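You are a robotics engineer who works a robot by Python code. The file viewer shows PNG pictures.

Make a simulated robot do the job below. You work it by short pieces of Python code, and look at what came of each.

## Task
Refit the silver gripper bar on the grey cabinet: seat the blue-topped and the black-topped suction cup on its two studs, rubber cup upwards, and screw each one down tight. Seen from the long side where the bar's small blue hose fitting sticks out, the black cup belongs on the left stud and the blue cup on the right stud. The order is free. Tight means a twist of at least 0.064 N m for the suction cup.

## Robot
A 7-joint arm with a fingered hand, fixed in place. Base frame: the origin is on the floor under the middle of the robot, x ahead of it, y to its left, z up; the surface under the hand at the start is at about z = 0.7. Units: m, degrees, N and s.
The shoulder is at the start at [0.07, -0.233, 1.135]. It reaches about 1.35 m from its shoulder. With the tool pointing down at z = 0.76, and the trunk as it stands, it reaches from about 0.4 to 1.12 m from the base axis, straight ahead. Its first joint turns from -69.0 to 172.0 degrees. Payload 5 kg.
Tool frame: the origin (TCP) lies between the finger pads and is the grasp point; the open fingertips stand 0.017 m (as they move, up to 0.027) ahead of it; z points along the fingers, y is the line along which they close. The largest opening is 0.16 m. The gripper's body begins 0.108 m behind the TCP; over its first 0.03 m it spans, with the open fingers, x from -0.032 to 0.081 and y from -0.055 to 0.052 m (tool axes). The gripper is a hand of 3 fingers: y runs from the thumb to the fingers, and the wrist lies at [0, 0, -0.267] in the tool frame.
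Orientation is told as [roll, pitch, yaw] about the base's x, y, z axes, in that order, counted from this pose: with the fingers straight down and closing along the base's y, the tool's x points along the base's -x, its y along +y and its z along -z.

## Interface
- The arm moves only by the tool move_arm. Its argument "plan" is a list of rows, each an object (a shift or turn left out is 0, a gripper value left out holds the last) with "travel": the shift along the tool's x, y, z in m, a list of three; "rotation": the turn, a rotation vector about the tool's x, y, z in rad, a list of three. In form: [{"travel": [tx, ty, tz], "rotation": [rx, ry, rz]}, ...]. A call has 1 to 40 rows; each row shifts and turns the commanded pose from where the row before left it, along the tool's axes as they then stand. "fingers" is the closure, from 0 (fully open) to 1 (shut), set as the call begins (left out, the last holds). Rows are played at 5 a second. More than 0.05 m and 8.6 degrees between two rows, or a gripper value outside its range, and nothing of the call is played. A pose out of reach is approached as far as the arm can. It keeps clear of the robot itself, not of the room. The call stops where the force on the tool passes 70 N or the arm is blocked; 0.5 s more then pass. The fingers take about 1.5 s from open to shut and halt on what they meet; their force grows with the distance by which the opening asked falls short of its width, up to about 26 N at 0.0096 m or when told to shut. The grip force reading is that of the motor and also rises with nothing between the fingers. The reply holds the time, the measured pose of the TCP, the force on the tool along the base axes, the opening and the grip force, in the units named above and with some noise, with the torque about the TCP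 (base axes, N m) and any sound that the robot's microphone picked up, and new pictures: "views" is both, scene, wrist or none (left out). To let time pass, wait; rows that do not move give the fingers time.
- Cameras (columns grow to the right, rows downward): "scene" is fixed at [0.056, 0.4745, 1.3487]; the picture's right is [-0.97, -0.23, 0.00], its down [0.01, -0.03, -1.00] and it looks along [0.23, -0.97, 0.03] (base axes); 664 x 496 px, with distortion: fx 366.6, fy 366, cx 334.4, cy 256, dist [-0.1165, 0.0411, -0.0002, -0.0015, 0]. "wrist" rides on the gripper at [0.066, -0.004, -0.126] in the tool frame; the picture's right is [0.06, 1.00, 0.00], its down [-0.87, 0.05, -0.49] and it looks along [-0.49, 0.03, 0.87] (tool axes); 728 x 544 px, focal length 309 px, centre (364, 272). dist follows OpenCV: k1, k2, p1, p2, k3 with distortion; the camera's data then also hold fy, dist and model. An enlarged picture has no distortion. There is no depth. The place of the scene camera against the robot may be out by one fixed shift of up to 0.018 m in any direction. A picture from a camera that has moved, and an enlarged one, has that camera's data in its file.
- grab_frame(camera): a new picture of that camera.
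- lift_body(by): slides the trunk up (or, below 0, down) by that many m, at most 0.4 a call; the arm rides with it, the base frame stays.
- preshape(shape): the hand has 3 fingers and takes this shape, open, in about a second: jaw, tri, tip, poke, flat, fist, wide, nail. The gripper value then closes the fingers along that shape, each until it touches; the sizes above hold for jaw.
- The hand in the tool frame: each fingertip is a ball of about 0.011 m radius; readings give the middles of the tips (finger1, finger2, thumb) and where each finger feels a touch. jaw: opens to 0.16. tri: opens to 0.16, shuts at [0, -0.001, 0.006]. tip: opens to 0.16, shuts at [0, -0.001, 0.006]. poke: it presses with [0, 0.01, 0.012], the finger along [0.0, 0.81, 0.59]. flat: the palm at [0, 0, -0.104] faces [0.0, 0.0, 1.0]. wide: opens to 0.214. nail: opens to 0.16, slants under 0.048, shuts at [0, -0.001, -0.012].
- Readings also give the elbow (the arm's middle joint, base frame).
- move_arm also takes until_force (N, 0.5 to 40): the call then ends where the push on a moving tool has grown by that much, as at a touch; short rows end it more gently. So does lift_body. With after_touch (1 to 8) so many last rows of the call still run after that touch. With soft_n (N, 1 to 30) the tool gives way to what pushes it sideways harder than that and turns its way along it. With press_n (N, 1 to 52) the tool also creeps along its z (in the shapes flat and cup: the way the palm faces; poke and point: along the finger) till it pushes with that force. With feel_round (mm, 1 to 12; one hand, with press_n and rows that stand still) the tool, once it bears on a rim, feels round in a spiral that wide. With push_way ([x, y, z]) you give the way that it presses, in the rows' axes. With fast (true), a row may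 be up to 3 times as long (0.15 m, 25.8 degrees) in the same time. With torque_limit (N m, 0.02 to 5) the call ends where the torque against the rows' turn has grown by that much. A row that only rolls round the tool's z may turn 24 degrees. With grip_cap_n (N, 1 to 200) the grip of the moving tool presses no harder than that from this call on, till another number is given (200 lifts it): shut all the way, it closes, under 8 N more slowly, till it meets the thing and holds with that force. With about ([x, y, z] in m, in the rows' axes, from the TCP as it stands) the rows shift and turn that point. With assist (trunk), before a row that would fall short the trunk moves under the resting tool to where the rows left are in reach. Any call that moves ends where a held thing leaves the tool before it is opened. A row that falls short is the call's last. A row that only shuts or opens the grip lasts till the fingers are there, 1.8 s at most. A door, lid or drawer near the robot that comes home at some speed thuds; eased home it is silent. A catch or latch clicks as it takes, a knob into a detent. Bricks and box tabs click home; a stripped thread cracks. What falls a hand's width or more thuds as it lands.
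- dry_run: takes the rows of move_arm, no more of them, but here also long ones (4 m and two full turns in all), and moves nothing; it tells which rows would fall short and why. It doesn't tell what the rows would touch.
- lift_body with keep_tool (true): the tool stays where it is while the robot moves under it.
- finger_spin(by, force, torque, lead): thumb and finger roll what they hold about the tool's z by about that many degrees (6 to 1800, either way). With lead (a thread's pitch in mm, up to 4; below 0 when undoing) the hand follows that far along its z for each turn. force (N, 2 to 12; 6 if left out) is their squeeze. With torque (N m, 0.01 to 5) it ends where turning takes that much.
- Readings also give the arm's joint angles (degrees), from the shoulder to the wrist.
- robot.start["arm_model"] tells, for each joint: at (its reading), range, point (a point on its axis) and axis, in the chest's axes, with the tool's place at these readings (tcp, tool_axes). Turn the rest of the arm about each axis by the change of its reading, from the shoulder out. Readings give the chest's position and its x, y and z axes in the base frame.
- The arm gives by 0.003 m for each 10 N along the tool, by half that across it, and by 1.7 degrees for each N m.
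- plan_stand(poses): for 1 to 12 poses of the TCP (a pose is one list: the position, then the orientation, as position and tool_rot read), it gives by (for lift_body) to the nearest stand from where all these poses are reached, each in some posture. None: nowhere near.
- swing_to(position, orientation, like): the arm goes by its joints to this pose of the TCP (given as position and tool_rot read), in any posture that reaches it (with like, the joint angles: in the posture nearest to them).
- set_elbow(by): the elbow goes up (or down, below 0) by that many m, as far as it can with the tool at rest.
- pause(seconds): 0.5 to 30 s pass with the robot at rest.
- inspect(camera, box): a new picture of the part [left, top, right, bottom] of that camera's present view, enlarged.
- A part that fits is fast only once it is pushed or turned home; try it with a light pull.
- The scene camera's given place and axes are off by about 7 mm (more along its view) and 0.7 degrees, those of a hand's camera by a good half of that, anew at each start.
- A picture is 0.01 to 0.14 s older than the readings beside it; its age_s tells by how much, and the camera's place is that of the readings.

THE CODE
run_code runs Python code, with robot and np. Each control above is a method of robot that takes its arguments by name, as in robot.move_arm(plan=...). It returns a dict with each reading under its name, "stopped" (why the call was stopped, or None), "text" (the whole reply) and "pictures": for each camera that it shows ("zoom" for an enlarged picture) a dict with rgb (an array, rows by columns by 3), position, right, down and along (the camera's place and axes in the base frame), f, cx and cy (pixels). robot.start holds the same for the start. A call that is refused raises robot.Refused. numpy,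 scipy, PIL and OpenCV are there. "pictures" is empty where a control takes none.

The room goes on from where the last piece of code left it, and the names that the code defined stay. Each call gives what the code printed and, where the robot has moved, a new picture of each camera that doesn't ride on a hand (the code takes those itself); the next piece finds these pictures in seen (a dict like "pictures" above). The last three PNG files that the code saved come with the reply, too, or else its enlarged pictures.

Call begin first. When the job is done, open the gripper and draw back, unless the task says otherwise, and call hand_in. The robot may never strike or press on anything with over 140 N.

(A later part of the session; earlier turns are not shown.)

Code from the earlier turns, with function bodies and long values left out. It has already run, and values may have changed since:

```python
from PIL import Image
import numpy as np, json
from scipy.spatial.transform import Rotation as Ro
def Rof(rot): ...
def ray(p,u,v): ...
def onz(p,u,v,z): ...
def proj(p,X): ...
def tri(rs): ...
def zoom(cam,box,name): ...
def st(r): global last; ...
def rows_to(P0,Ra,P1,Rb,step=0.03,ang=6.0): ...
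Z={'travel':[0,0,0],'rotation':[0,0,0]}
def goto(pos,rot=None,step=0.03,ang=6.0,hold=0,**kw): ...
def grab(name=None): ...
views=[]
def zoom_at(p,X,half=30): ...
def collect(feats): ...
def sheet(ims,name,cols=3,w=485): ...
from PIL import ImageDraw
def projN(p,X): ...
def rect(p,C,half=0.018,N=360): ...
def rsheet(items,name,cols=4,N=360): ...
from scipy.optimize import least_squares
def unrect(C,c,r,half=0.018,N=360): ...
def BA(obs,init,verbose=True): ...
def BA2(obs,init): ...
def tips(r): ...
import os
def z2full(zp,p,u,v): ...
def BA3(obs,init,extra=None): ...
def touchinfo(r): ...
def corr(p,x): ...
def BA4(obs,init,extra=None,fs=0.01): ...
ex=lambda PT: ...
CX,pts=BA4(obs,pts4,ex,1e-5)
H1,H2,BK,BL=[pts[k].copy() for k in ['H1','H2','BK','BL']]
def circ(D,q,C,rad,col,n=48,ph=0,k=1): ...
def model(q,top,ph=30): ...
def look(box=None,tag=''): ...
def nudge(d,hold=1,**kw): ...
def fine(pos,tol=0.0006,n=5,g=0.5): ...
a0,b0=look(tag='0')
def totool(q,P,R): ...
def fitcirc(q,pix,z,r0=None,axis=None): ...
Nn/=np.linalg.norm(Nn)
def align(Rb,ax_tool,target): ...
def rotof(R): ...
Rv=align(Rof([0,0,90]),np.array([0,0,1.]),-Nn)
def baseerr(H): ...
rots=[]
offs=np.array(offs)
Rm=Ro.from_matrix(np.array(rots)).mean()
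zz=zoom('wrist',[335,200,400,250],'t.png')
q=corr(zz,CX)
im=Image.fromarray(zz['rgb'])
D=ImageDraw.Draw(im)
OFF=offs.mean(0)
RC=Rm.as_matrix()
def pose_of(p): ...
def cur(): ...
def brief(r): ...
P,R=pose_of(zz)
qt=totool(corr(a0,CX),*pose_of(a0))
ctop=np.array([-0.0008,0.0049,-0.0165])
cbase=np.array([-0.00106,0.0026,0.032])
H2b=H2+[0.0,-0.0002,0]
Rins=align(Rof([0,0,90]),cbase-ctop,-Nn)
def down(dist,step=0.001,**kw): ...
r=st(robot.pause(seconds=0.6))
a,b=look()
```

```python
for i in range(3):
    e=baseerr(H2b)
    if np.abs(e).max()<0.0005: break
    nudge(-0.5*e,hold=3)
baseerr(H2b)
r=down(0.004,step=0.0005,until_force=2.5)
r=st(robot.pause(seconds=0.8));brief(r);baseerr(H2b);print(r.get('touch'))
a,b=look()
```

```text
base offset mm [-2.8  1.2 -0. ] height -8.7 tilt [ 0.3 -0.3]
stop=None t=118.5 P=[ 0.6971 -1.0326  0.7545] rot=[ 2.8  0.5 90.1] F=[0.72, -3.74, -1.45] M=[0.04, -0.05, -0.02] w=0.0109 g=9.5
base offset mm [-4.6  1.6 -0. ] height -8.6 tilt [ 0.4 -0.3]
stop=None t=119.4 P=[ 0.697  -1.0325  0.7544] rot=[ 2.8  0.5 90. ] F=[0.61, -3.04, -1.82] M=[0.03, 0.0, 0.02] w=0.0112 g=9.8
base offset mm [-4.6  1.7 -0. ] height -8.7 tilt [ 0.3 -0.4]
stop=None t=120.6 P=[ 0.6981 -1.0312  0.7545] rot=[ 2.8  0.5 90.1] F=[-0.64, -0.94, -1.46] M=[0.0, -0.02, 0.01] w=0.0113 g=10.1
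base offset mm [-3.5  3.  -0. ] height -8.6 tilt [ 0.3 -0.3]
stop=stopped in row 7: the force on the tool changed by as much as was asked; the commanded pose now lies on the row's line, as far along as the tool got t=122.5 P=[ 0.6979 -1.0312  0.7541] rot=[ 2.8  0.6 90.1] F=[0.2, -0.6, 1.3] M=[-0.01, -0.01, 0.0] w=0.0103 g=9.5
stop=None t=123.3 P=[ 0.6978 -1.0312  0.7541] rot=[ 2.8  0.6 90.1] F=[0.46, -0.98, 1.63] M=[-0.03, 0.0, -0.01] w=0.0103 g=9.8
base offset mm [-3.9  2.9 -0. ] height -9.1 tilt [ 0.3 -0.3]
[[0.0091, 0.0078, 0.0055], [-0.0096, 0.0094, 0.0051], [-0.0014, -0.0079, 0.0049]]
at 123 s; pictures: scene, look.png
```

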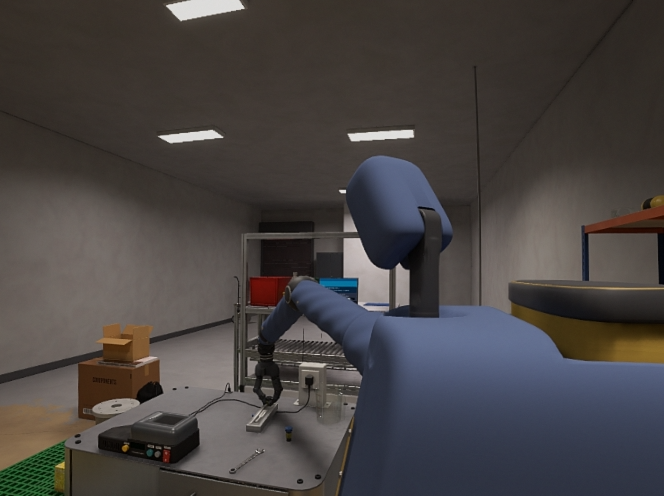

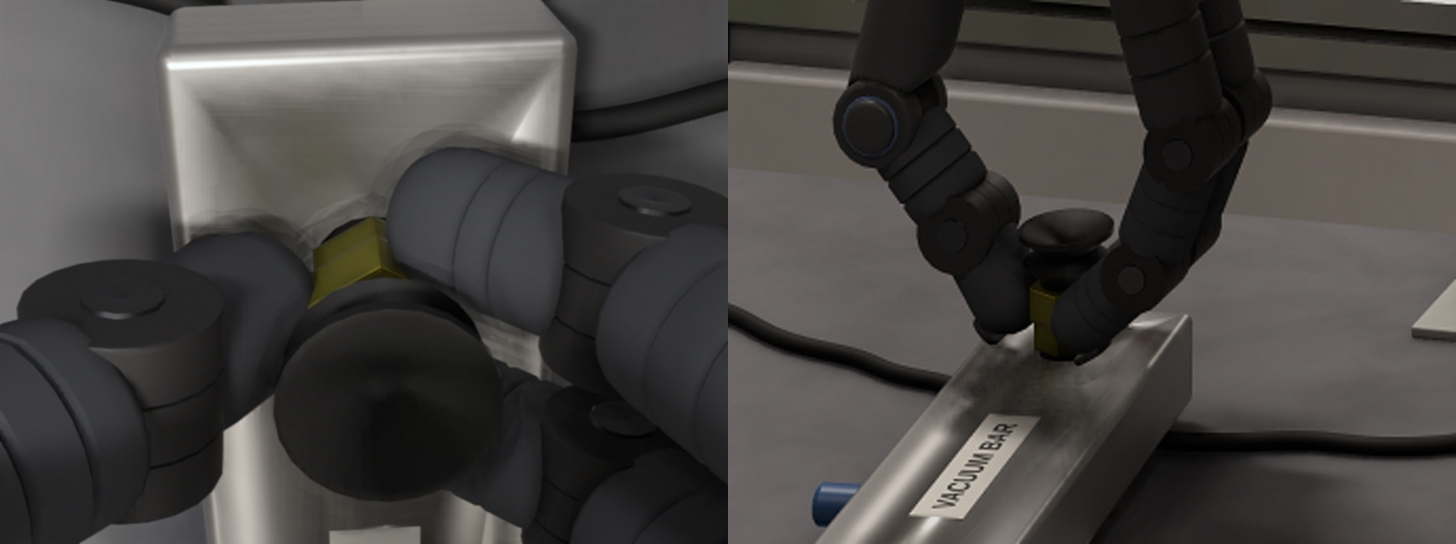

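```python
r=st(robot.move_arm(plan=[Z]*5,fingers=0.78));brief(r)
a,b=look(tag='0')
P,R=cur()
goto(P+[0,0,0.002],Rv,hold=3)
a,b=look()
zz=zoom('wrist',[320,205,430,320],'z1.png')
```

```text
stop=None t=125.3 P=[ 0.6965 -1.0305  0.7533] rot=[ 2.8  0.6 90.2] F=[0.2, -0.38, 0.59] M=[0.04, 0.02, 0.0] w=0.0351 g=0.1
stop=None t=126.4 P=[ 0.6979 -1.0316  0.7544] rot=[-0.2  0.6 89.6] F=[-0.06, -0.53, -0.05] M=[-0.01, -0.02, 0.0] w=0.0347 g=0.1
at 126 s; pictures: scene, look0.png, look.png, z1.png
```

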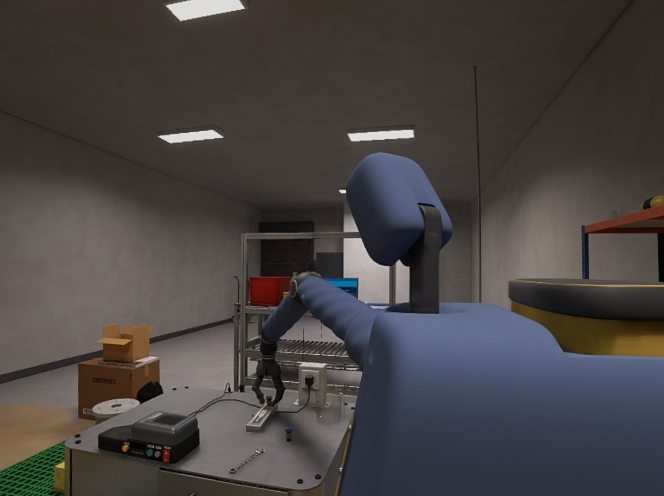

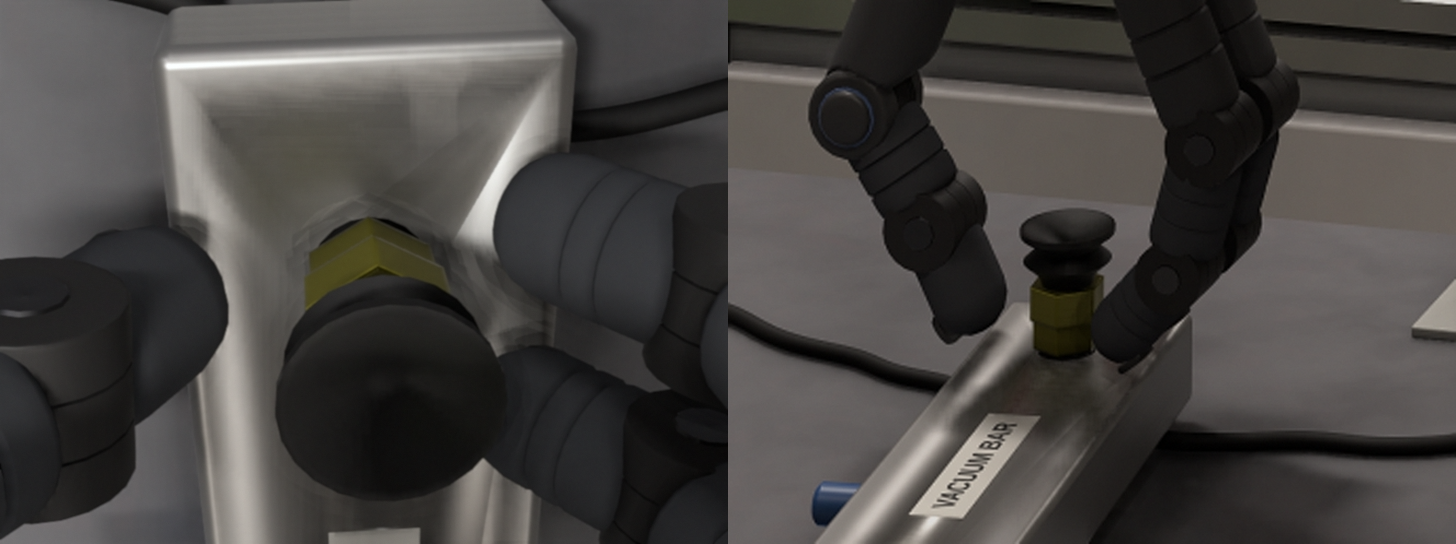

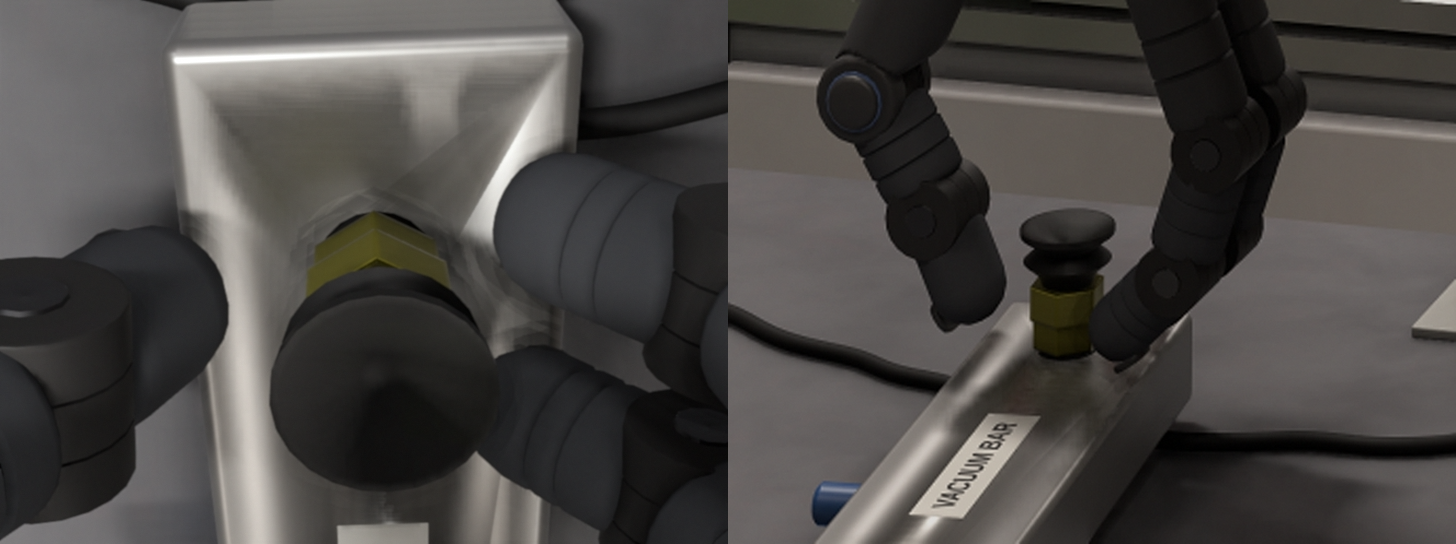

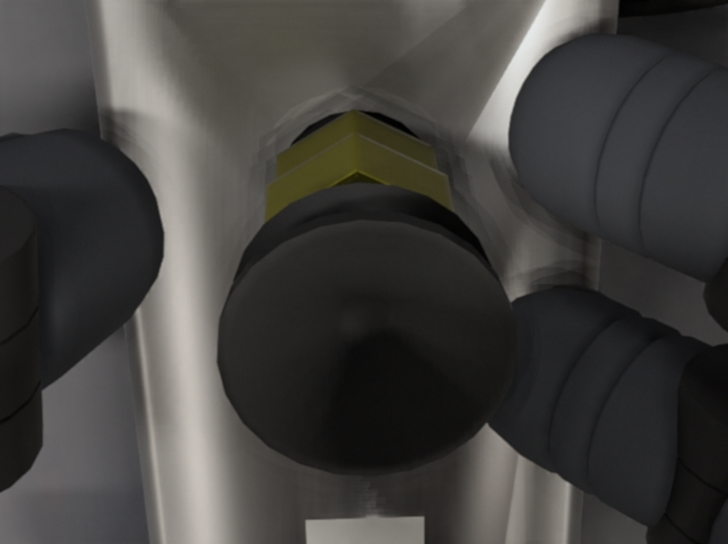

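```python
def topfit(q,pix,r0=0.0142):
    # centre and height of the cup's top rim in the tool frame
    qt=totool(corr(q,CX),*pose_of(q))
    def f(c):
        X=np.array([onz(qt,u,v,c[2]) for u,v in pix])[:,:2]
        return np.linalg.norm(X-c[:2],axis=1)-r0
    s=least_squares(f,[0,0.003,-0.016],x_scale=0.001);return s.x.round(4),round(float(np.abs(s.fun).max()),5)
print(topfit(zz,[(218,343),(517,338),(367,475),(367,219),(260,436),(475,435),(258,258),(478,256)]))
qt=totool(corr(zz,CX),*pose_of(zz))
print(fitcirc(qt,[(218,343),(517,338),(367,475),(367,219),(260,436),(475,435),(258,258),(478,256)],-0.0155))
print(fitcirc(qt,[(293,143),(318,120),(355,110),(392,119),(419,139)],0.0235,0.00875))
```

```text
(array([-0.0001,  0.0036, -0.0155]), 0.00017)
(array([-0.00015827,  0.00356348,  0.01420381]), np.float64(0.00016485524043831877))
(array([0.0002579 , 0.00346595, 0.        ]), np.float64(0.0001224746205178498))
at 126 s; pictures: none, as the robot has not moved
```

```python
r=st(robot.move_arm(plan=[Z]*3,fingers=0.86,grip_cap_n=200));brief(r)
r=st(robot.finger_spin(by=90,force=6,torque=0.09,lead=1.3));print(r['text'])
brief(r)
a,b=look()
```

```text
stop=None t=127.6 P=[ 0.698  -1.0315  0.7543] rot=[-0.2  0.6 89.6] F=[-0.22, 0.07, 0.02] M=[-0.02, 0.03, 0.01] w=0.0231 g=0.0
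time_s: 135.5
position: [0.6968, -1.0321, 0.7552]
tool_rot: [-0.6, -0.3, -0.2]
wrist_force: [0.8, -0.7, -0.1]
mean force: [-0.12, -0.07, -0.68]
moment: [0.02, -0.02, -0.01]
gripper_width: 0.0164
grasp_force: 0.1
shape: tip
fingertips: [[0.015, 0.0189, 0.0072], [-0.015, 0.0201, 0.0072], [0.0001, -0.0212, 0.0049]]
joint angles: [-63.8, 126.9, -2.4, 46.1, -33.0, 54.3, 11.2]
elbow: [0.3886, -0.683, 1.2544]
trunk travel left (down, up): [-0.533, 0.407]
chest position: [0.005, -0.0082, 1.1392]
chest axes: [[1.0, 0.0, -0.004], [0.0, 1.0, 0.0069], [0.004, -0.0069, 1.0]]
fingers rolled: 90.0
strokes: 2
stop=None t=135.5 P=[ 0.6978 -1.0315  0.7552] rot=[-0.4 -0.3 -0.1] F=[-0.12, -0.07, -0.68] M=[0.02, -0.02, -0.01] w=0.0164 g=0.1
at 136 s; pictures: scene, look.png
```

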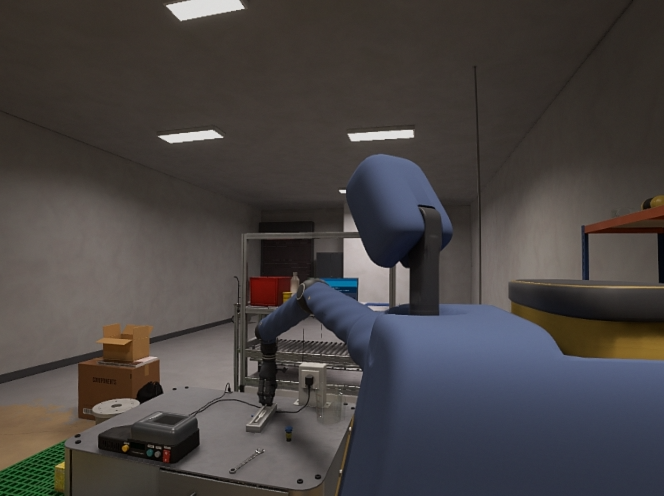

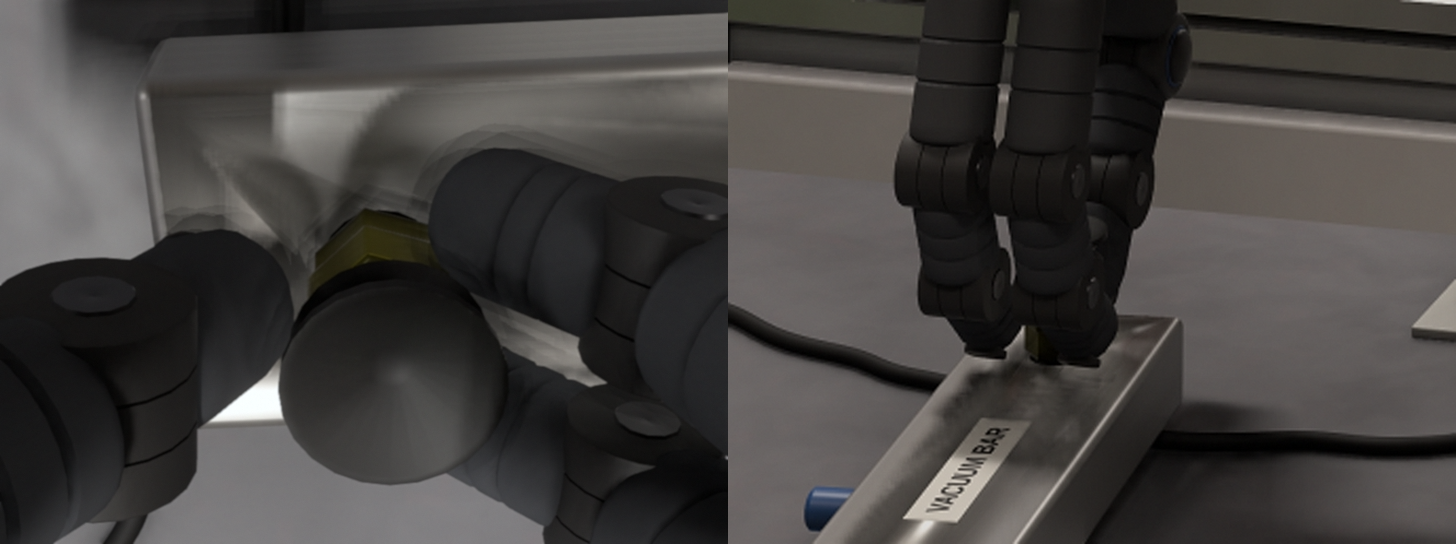

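```python
print(topfit(a,[(279,385),(508,385),(393,484),(393,287),(312,456),(474,456)]))
AX=[-0.0005,0.0038,0.0]
def turn(deg,step=8.0,lead=0.0,hold=0,about=None,**kw):
    n=int(np.ceil(abs(deg)/step));a=np.radians(deg/n)
    rows=[{'travel':[0,0,lead*1e-3*deg/n/360],'rotation':[0,0,a]}]*n+[Z]*hold
    r=st(robot.move_arm(plan=rows,about=AX if about is None else about,**kw));brief(r)
    s=[l for l in r['text'].split('\n') if 'sound' in l or 'heard' in l or 'click' in l or 'crack' in l]
    if s: print(s)
    return r
r=st(robot.move_arm(plan=[Z]*3,fingers=0.78));brief(r)
r=turn(-70,hold=2)
a,b=look()
zz=zoom('wrist',[320,205,430,320],'z1.png')
```

```text
(array([ 0.0004,  0.0047, -0.0148]), 0.00013)
stop=None t=136.7 P=[ 0.6978 -1.0316  0.7552] rot=[-0.4 -0.3 -0.1] F=[-0.23, -0.04, 0.17] M=[-0.01, -0.01, 0.01] w=0.0335 g=0.1
stop=None t=139.4 P=[ 0.7008 -1.0318  0.7563] rot=[-0.4  0.6 69.8] F=[-0.21, 0.07, 0.06] M=[-0.01, -0.02, 0.0] w=0.0335 g=0.0
at 139 s; pictures: scene, look.png, z1.png
```

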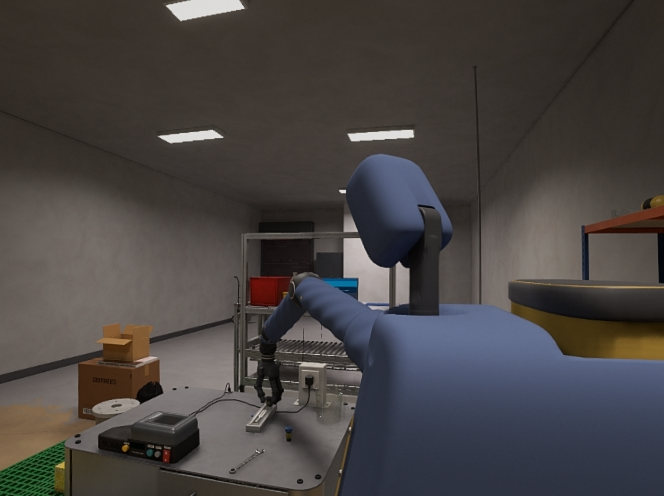

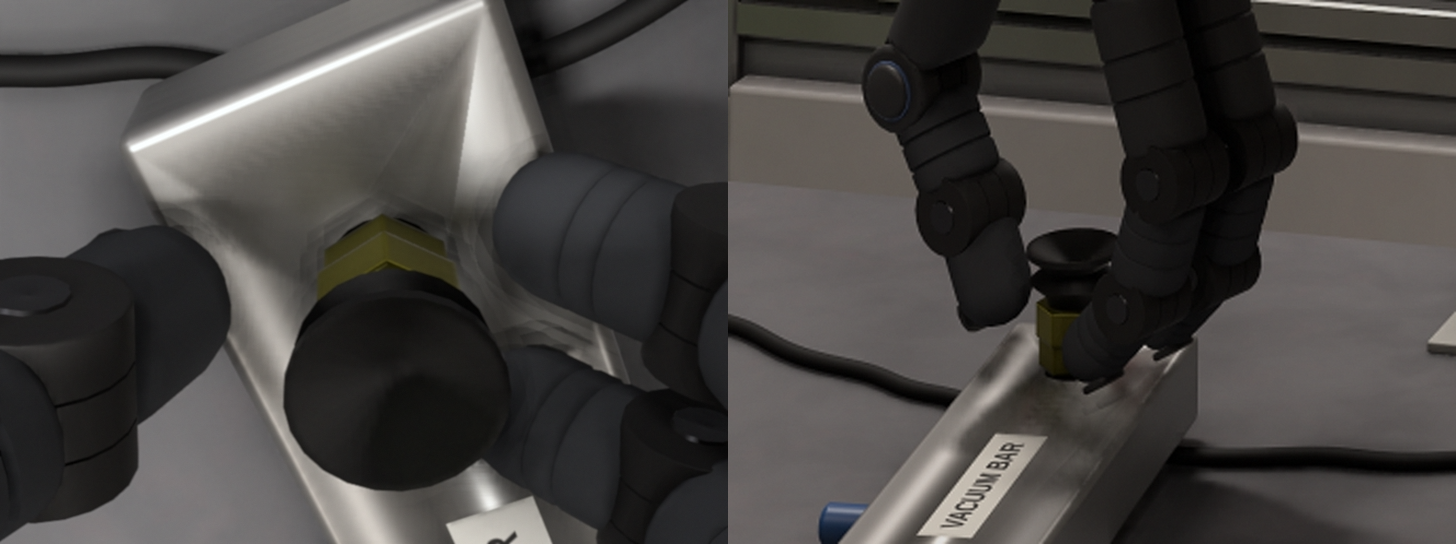

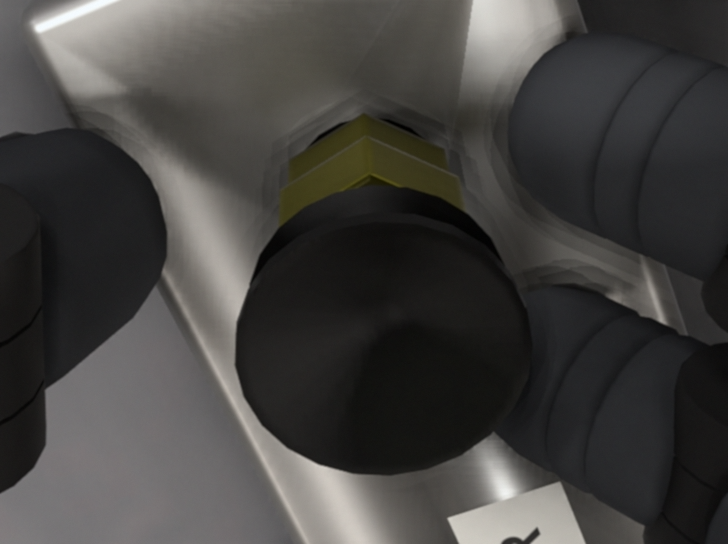

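```python
print(topfit(zz,[(235,345),(531,345),(383,474),(385,217),(278,436),(490,435)]))
def tnudge(d,hold=2,**kw):
    r=st(robot.move_arm(plan=[{'travel':list(d)}]+[Z]*hold,**kw));brief(r);return r
def meanM(n=6):
    Ms=[];Fs=[]
    for i in range(n):
        r=st(robot.pause(seconds=0.5));Ms.append(r['moment']);Fs.append(r['mean force'])
    M=np.mean(Ms,0);F=np.mean(Fs,0);P,R=cur()
    Ma=M-np.cross(R@np.array(AX),F)
    print('  meanM',M.round(3),'sd',np.std(Ms,0).round(3),'F',F.round(2),'about axis',round(Ma[2],3));return Ma[2],F
SB=[245,388,285,418]
sz=[zoom('scene',SB,'t.png')['rgb']]
tnudge([0.0005,0.001,0.0])
meanM()
r=st(robot.move_arm(plan=[Z]*6,fingers=1.0,grip_cap_n=8));brief(r);print(r.get('touch'))
meanM()
for k in range(2):
    r=turn(60,step=6,lead=1.5,torque_limit=0.08)
    meanM(4)
    if r['stopped']: break
a,b=look();os.remove('t.png')
```

```text
(array([-0.0005,  0.0052, -0.0147]), 0.00018)
stop=None t=140.1 P=[ 0.6995 -1.0304  0.7554] rot=[-0.4  0.5 69.8] F=[0.11, -0.01, 0.01] M=[0.01, 0.02, -0.02] w=0.0335 g=0.1
  meanM [-0.005  0.007 -0.022] sd [0.024 0.014 0.018] F [ 0.15 -0.12  0.13] about axis -0.022
stop=None t=145.5 P=[ 0.6991 -1.0308  0.7551] rot=[-0.3  0.5 69.8] F=[-0.37, 1.03, 0.05] M=[0.04, 0.04, 0.0] w=0.0087 g=8.1
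[[0.0092, 0.0073, 0.0064], [-0.0089, 0.0101, 0.0071], [-0.0016, -0.008, 0.0015]]
  meanM [ 0.04   0.035 -0.008] sd [0.021 0.013 0.015] F [-0.24  1.89 -0.11] about axis -0.002
stop=None t=151.0 P=[ 0.6968 -1.0317  0.7546] rot=[-0.4 -0.1 10. ] F=[-0.8, 1.2, -0.6] M=[0.02, -0.02, 0.01] w=0.0086 g=7.6
  meanM [ 0.023 -0.005  0.012] sd [0.02  0.021 0.027] F [-0.06  0.11 -0.24] about axis 0.012
stop=None t=155.5 P=[ 0.6947 -1.0303  0.7542] rot=[ -0.2  -0.5 -50.2] F=[1.4, 1.3, 0.3] M=[0.03, -0.09, 0.02] w=0.0079 g=7.9
  meanM [ 0.008 -0.078  0.01 ] sd [0.026 0.019 0.02 ] F [ 0.96 -0.43  0.01] about axis 0.013
at 158 s; pictures: scene, look.png
```

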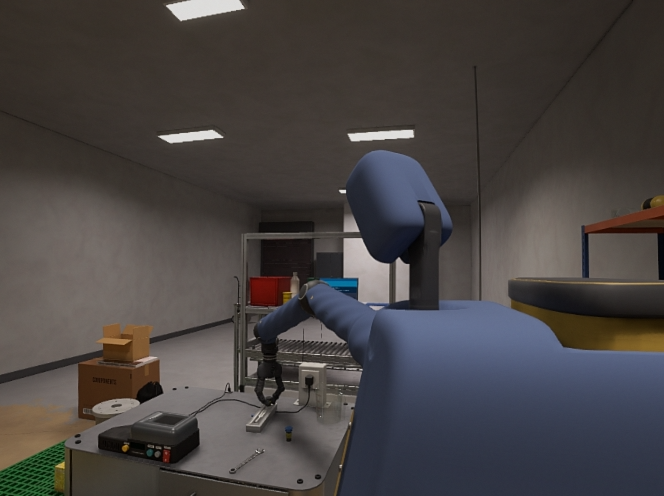

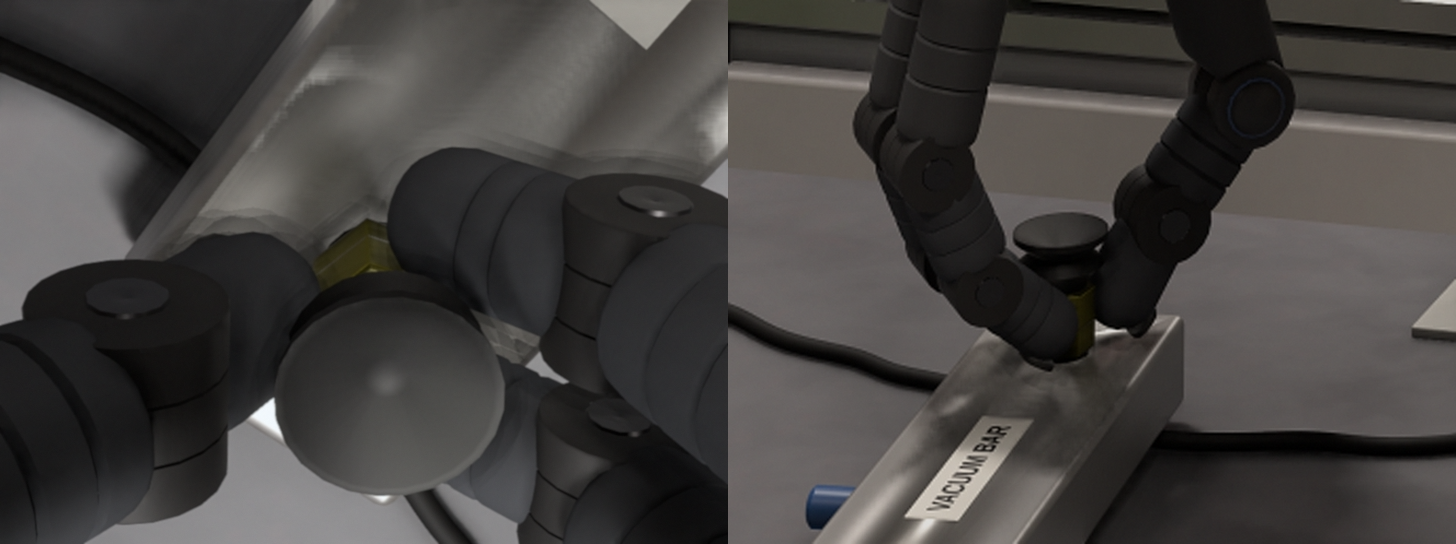

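```python
r=st(robot.move_arm(plan=[Z]*4,fingers=0.78));brief(r)
r=turn(-180,step=12,hold=2)
zz=zoom('wrist',[320,205,430,320],'z1.png')
sz.append(zoom('scene',SB,'t.png')['rgb']);os.remove('t.png')
sheet(sz[-2:],'z2.png',2,728)
```

```text
stop=None t=159.4 P=[ 0.6948 -1.0316  0.7555] rot=[ -0.3  -0.6 -50.1] F=[0.5, -0.25, -0.41] M=[-0.04, -0.01, 0.04] w=0.0339 g=0.1
stop=None t=162.9 P=[ 0.7005 -1.0283  0.7546] rot=[-1.0e-01  6.0e-01  1.3e+02] F=[0.1, -0.02, 0.31] M=[0.0, -0.03, 0.01] w=0.0339 g=0.0
at 163 s; pictures: scene, z1.png, z2.png
```

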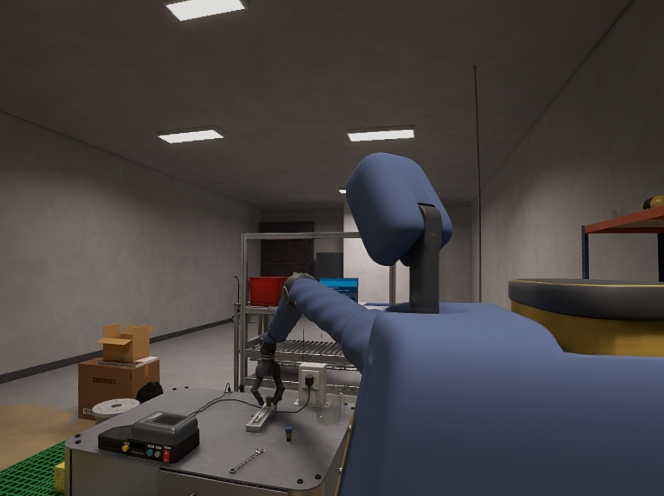

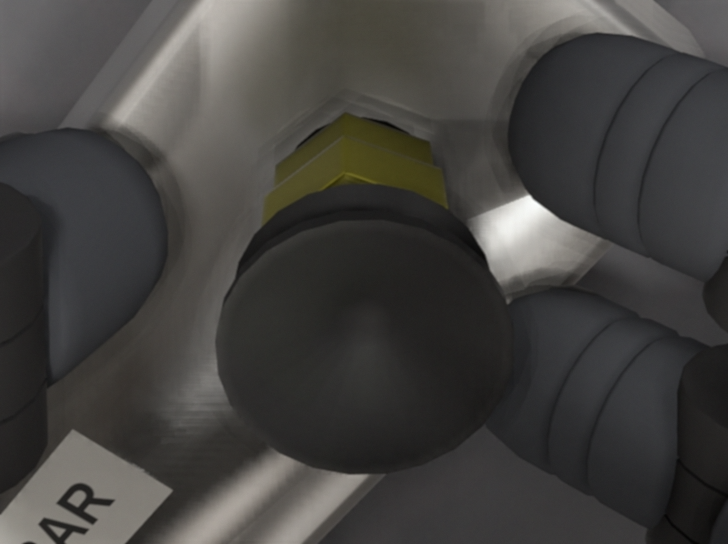

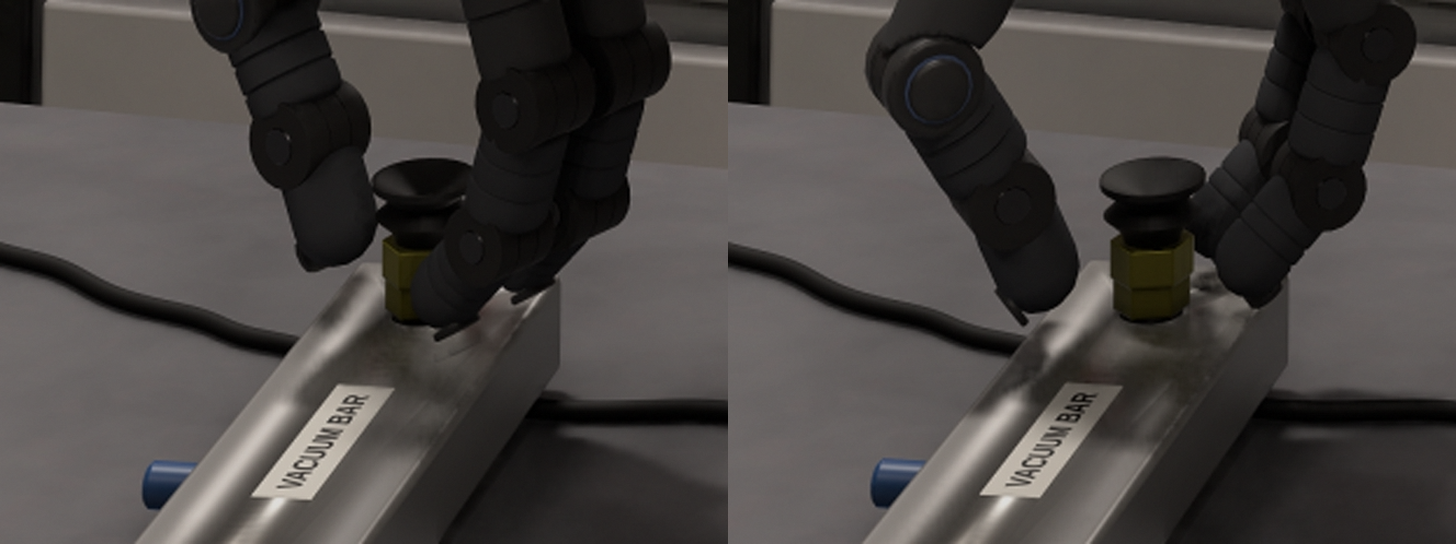

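```python
print(topfit(zz,[(216,343),(512,340),(364,473),(364,220),(258,435),(471,434)]))
def stroke(total=180,part=60,cap=8,lim=0.08,step=5,lead=1.5):
    r=st(robot.move_arm(plan=[Z]*6,fingers=1.0,grip_cap_n=cap));brief(r);print(r.get('touch'))
    done=0
    while done<total:
        r=turn(part,step=step,lead=lead,torque_limit=lim);done+=part
        m,F=meanM(4)
        if r['stopped'] or m>0.05: return True
    return False
def windback(yaw=130):
    r=st(robot.move_arm(plan=[Z]*4,fingers=0.78));brief(r)
    y=rotof(cur()[1])[2]
    r=turn(y-yaw,step=12,hold=2)
    global zz
    zz=zoom('wrist',[320,205,430,320],'z1.png')
    sz.append(robot.inspect(camera='scene',box=SB)['pictures']['zoom']['rgb'])
    sheet(sz[-2:],'z2.png',2,728)
hit=stroke()
if not hit: windback()
else: look()
```

```text
(array([-0.0012,  0.0034, -0.0138]), 0.0001)
stop=None t=165.4 P=[ 0.7008 -1.028   0.7543] rot=[ -0.    0.5 129.7] F=[0.29, 0.83, 0.05] M=[-0.01, 0.06, -0.01] w=0.0092 g=7.1
[[0.0084, 0.0096, 0.0033], [-0.0075, 0.012, 0.0069], [-0.0012, -0.0088, -0.0027]]
stop=None t=168.3 P=[ 0.7007 -1.0308  0.7559] rot=[-0.3  0.6 69.9] F=[2.0, 1.2, -0.6] M=[0.0, 0.05, -0.01] w=0.008 g=5.9
  meanM [0.01  0.022 0.005] sd [0.019 0.011 0.017] F [ 1.48  0.2  -0.09] about axis 0.008
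stop=None t=173.1 P=[ 0.696  -1.0323  0.7541] rot=[-0.4 -0.5  9.7] F=[0.5, -1.5, 0.2] M=[0.04, -0.04, 0.0] w=0.009 g=8.1
  meanM [0.008 0.005 0.015] sd [0.019 0.017 0.011] F [ 0.66 -1.41 -0.1 ] about axis 0.017
stop=None t=178.7 P=[ 0.6939 -1.0297  0.7554] rot=[ -0.1  -0.6 -50.2] F=[0.3, -1.4, -1.6] M=[0.0, -0.03, -0.03] w=0.0075 g=8.3
  meanM [ 0.    -0.022 -0.038] sd [0.007 0.023 0.004] F [ 0.74 -0.23 -2.05] about axis -0.035
stop=None t=182.6 P=[ 0.6929 -1.0303  0.7564] rot=[ -0.1  -0.5 -50.2] F=[0.36, -0.18, -1.63] M=[-0.02, 0.0, 0.01] w=0.0355 g=0.1
stop=None t=186.6 P=[ 0.6993 -1.0275  0.7562] rot=[  0.    0.6 130. ] F=[0.05, 0.22, -0.06] M=[-0.04, -0.01, 0.02] w=0.0355 g=0.1
at 187 s; pictures: scene, z1.png, z2.png
```

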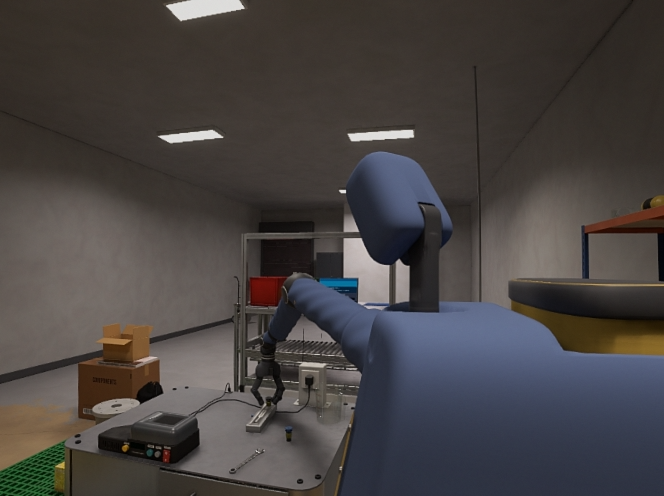

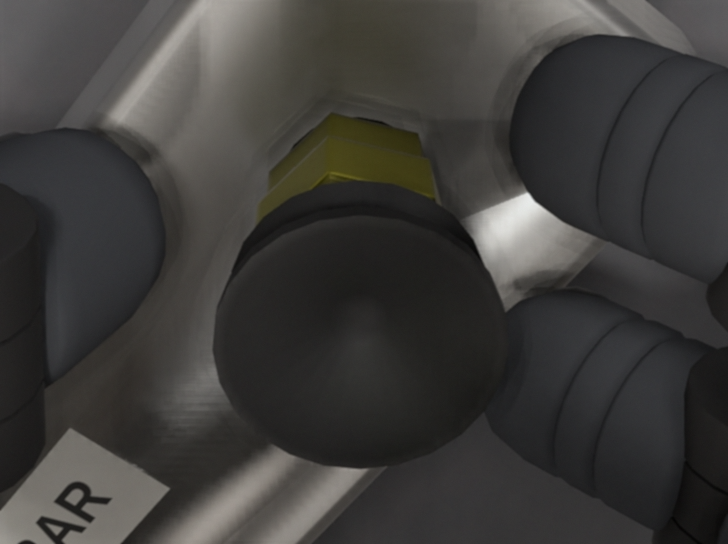

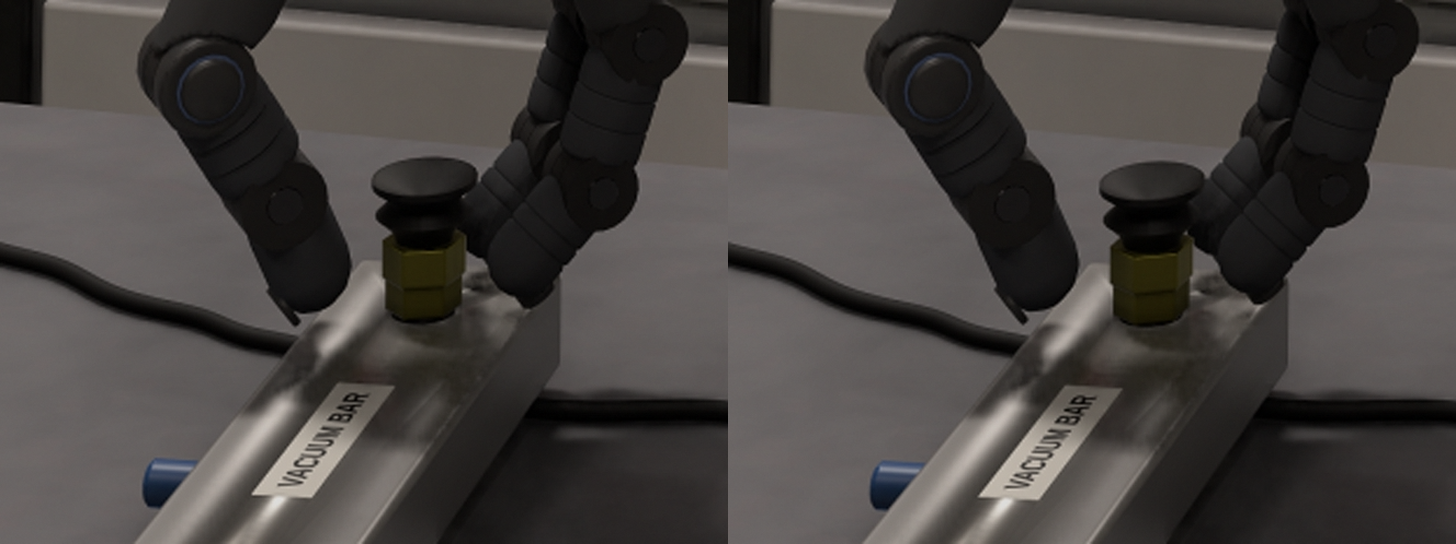

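```python
print(topfit(zz,[(214,340),(508,336),(361,467),(362,215),(256,430),(467,429)]))
turn(-12,hold=1)
tnudge([0,-0.0004,0.002])
zz=zoom('wrist',[320,205,430,320],'z0.png')
hit=stroke()
if not hit: windback(142)
else: look()
```

```text
(array([-0.0012,  0.0031, -0.0129]), 0.00011)
stop=None t=187.8 P=[ 0.6999 -1.0266  0.755 ] rot=[  0.4   0.6 141.9] F=[0.0, 0.3, 0.7] M=[0.0, -0.01, 0.02] w=0.0355 g=0.1
stop=None t=188.6 P=[ 0.6982 -1.0275  0.7527] rot=[  0.3   0.6 142. ] F=[0.15, -0.12, 0.11] M=[0.03, 0.01, -0.03] w=0.0355 g=0.1
stop=None t=191.0 P=[ 0.6983 -1.0277  0.7525] rot=[  0.4   0.6 141.9] F=[-0.21, -0.11, 0.01] M=[-0.04, 0.05, -0.02] w=0.0124 g=6.6
[[0.0088, 0.0072, 0.0059], [-0.0089, 0.0102, 0.0063], [-0.0023, -0.0097, 0.0012]]
stop=None t=193.9 P=[ 0.7006 -1.0299  0.7524] rot=[-0.3  0.7 82. ] F=[-1.4, 1.6, 0.0] M=[0.0, 0.04, 0.0] w=0.0109 g=5.5
  meanM [ 0.008  0.015 -0.008] sd [0.024 0.011 0.022] F [-0.33  2.19 -0.16] about axis 0.0
stop=None t=198.8 P=[ 0.6991 -1.0314  0.7527] rot=[-0.5 -0.1 21.8] F=[-0.1, 1.4, 0.2] M=[0.02, 0.03, 0.02] w=0.0108 g=4.9
  meanM [0.015 0.023 0.012] sd [0.023 0.037 0.022] F [-1.37  1.3   0.28] about axis 0.009
stop=None t=203.6 P=[ 0.6945 -1.03    0.7526] rot=[ -0.2  -0.4 -38.1] F=[2.3, 1.4, -0.8] M=[-0.04, -0.01, 0.02] w=0.0098 g=5.5
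  meanM [ 0.005 -0.025  0.012] sd [0.021 0.015 0.008] F [ 0.57  2.04 -0.04] about axis 0.008
stop=None t=207.3 P=[ 0.6966 -1.0305  0.753 ] rot=[ -0.2  -0.4 -38. ] F=[0.03, 0.47, -0.68] M=[0.03, -0.01, 0.0] w=0.0361 g=0.0
stop=None t=211.0 P=[ 0.6991 -1.0267  0.7531] rot=[  0.    0.5 141.9] F=[0.28, -0.39, -0.46] M=[0.01, -0.02, 0.01] w=0.0361 g=0.1
at 211 s; pictures: scene, z0.png, z1.png, z2.png
```

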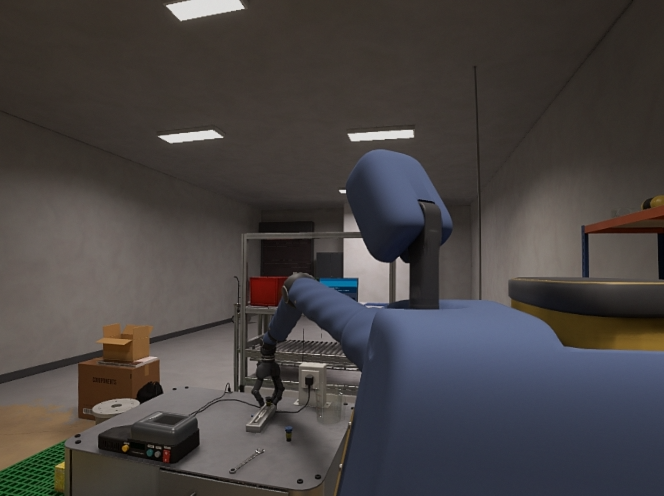

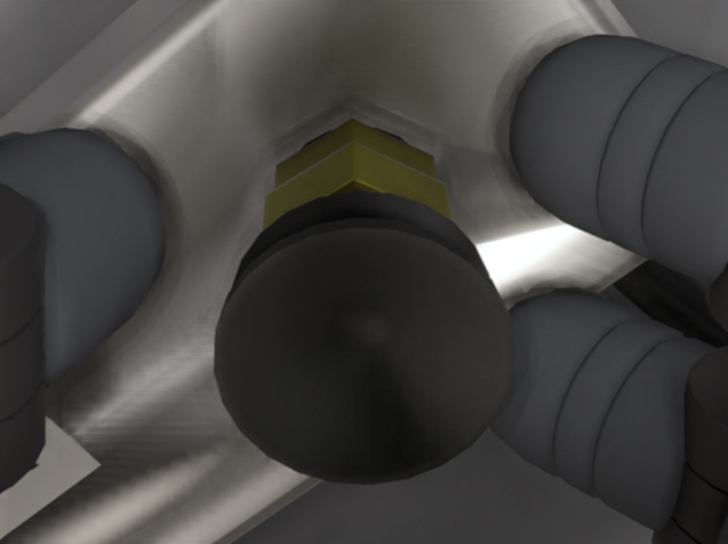

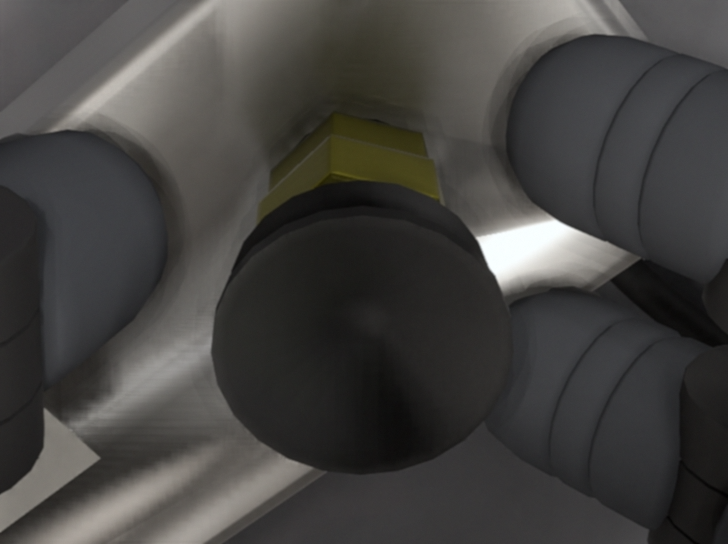

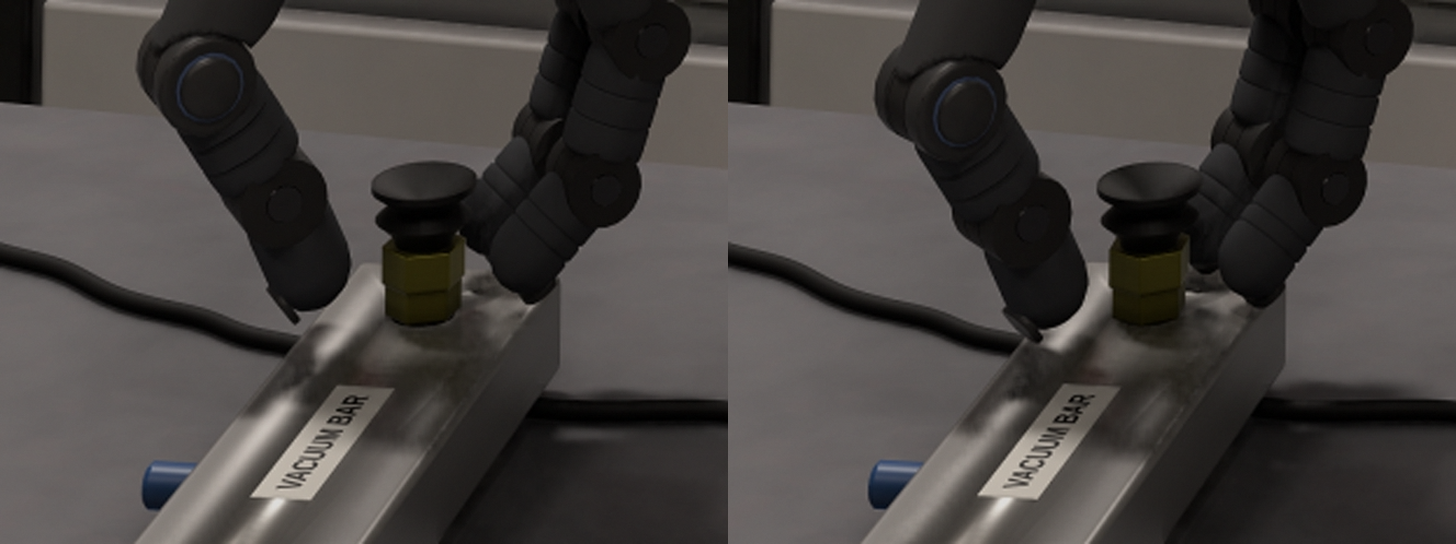

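```python
print(topfit(zz,[(212,343),(511,340),(361,473),(362,215),(255,434),(469,433)]))
turn(48,hold=1)
tnudge([0,-0.0003,0.0005])
zz=zoom('wrist',[320,205,430,320],'z0.png')
hit=stroke(cap=10)
if not hit: windback(104)
else: look()
```

```text
(array([-0.0001,  0.003 , -0.0153]), 0.0001)
stop=None t=212.6 P=[ 0.7004 -1.0283  0.7523] rot=[-0.1  0.4 93.8] F=[0.3, 0.6, 0.5] M=[0.0, 0.03, -0.02] w=0.0361 g=0.0
stop=None t=213.3 P=[ 0.7005 -1.0285  0.7524] rot=[-0.1  0.4 93.9] F=[0.12, 0.36, 0.18] M=[-0.01, -0.02, 0.03] w=0.0361 g=0.0
stop=None t=215.7 P=[ 0.7019 -1.0286  0.7539] rot=[-0.1  0.4 93.8] F=[0.45, 0.47, 0.12] M=[0.02, -0.01, -0.05] w=0.0107 g=9.8
[[0.0098, 0.0077, 0.006], [-0.009, 0.0098, 0.0053], [-0.0012, -0.0077, 0.0031]]
stop=stopped in row 9: the torque grew by the amount asked; the commanded pose is now the measured one t=218.1 P=[ 0.6996 -1.0318  0.7518] rot=[-0.3  0.6 53.3] F=[-0.6, -2.5, 0.9] M=[-0.01, 0.03, 0.07] w=0.0085 g=10.0
  meanM [0.005 0.053 0.038] sd [0.017 0.004 0.008] F [ 0.77 -1.57 -0.12] about axis 0.035
at 220 s; pictures: scene, z0.png, look.png
```

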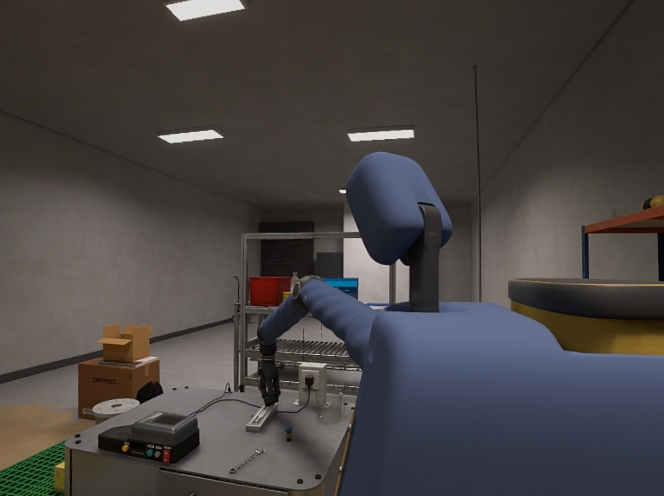

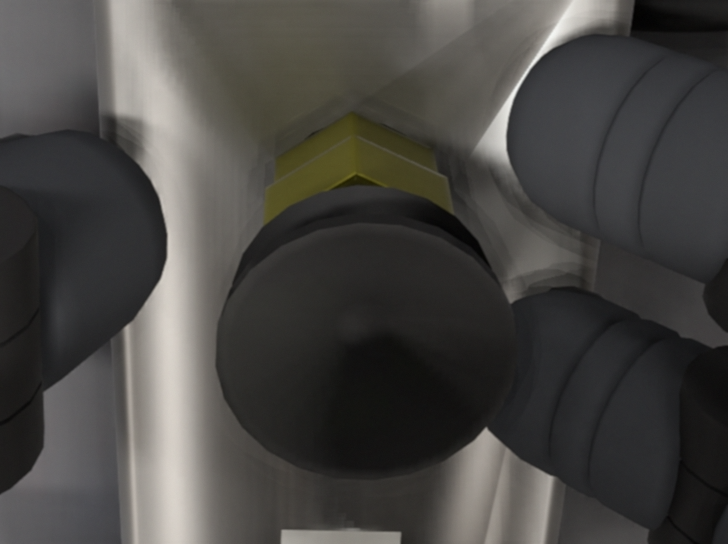

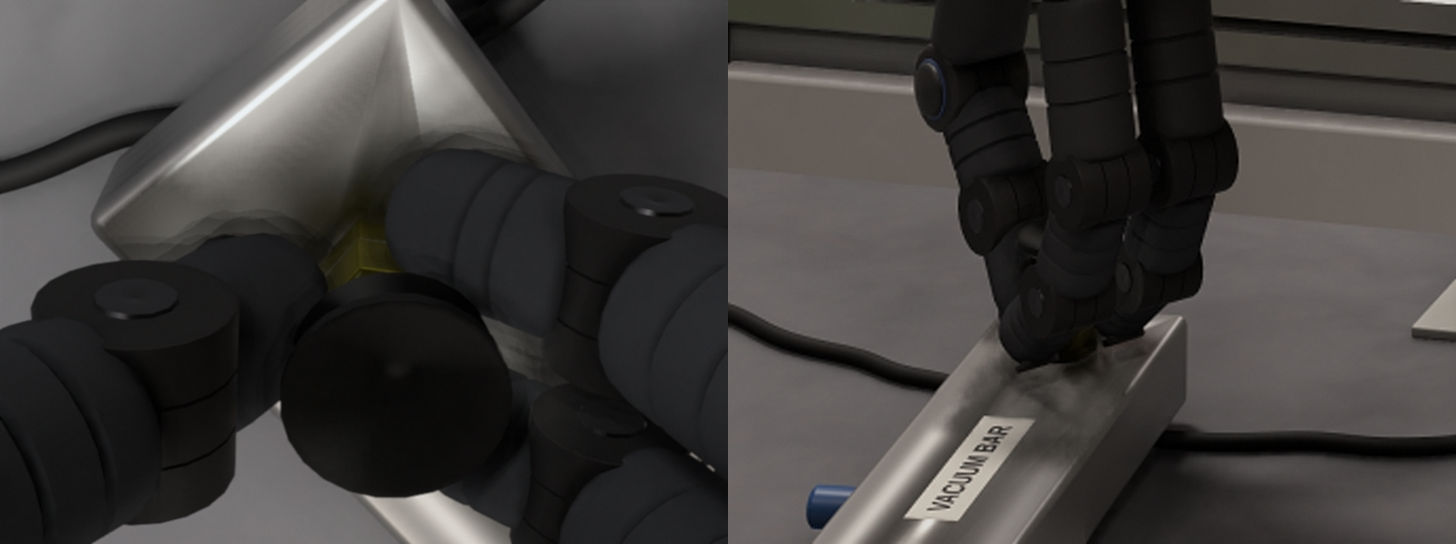

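```python
windback(130)
s=zoom('scene',[258,393,280,410],'z3.png')
```

```text
stop=None t=221.9 P=[ 0.6996 -1.0313  0.7532] rot=[-0.3  0.5 53.2] F=[0.13, -0.56, -0.37] M=[0.0, 0.02, 0.02] w=0.0354 g=0.1
stop=None t=223.8 P=[ 0.7002 -1.0276  0.7525] rot=[  0.5   0.6 130.1] F=[-0.35, -0.08, -0.1] M=[0.02, 0.03, 0.0] w=0.0354 g=0.0
at 224 s; pictures: scene, z1.png, z2.png, z3.png
```

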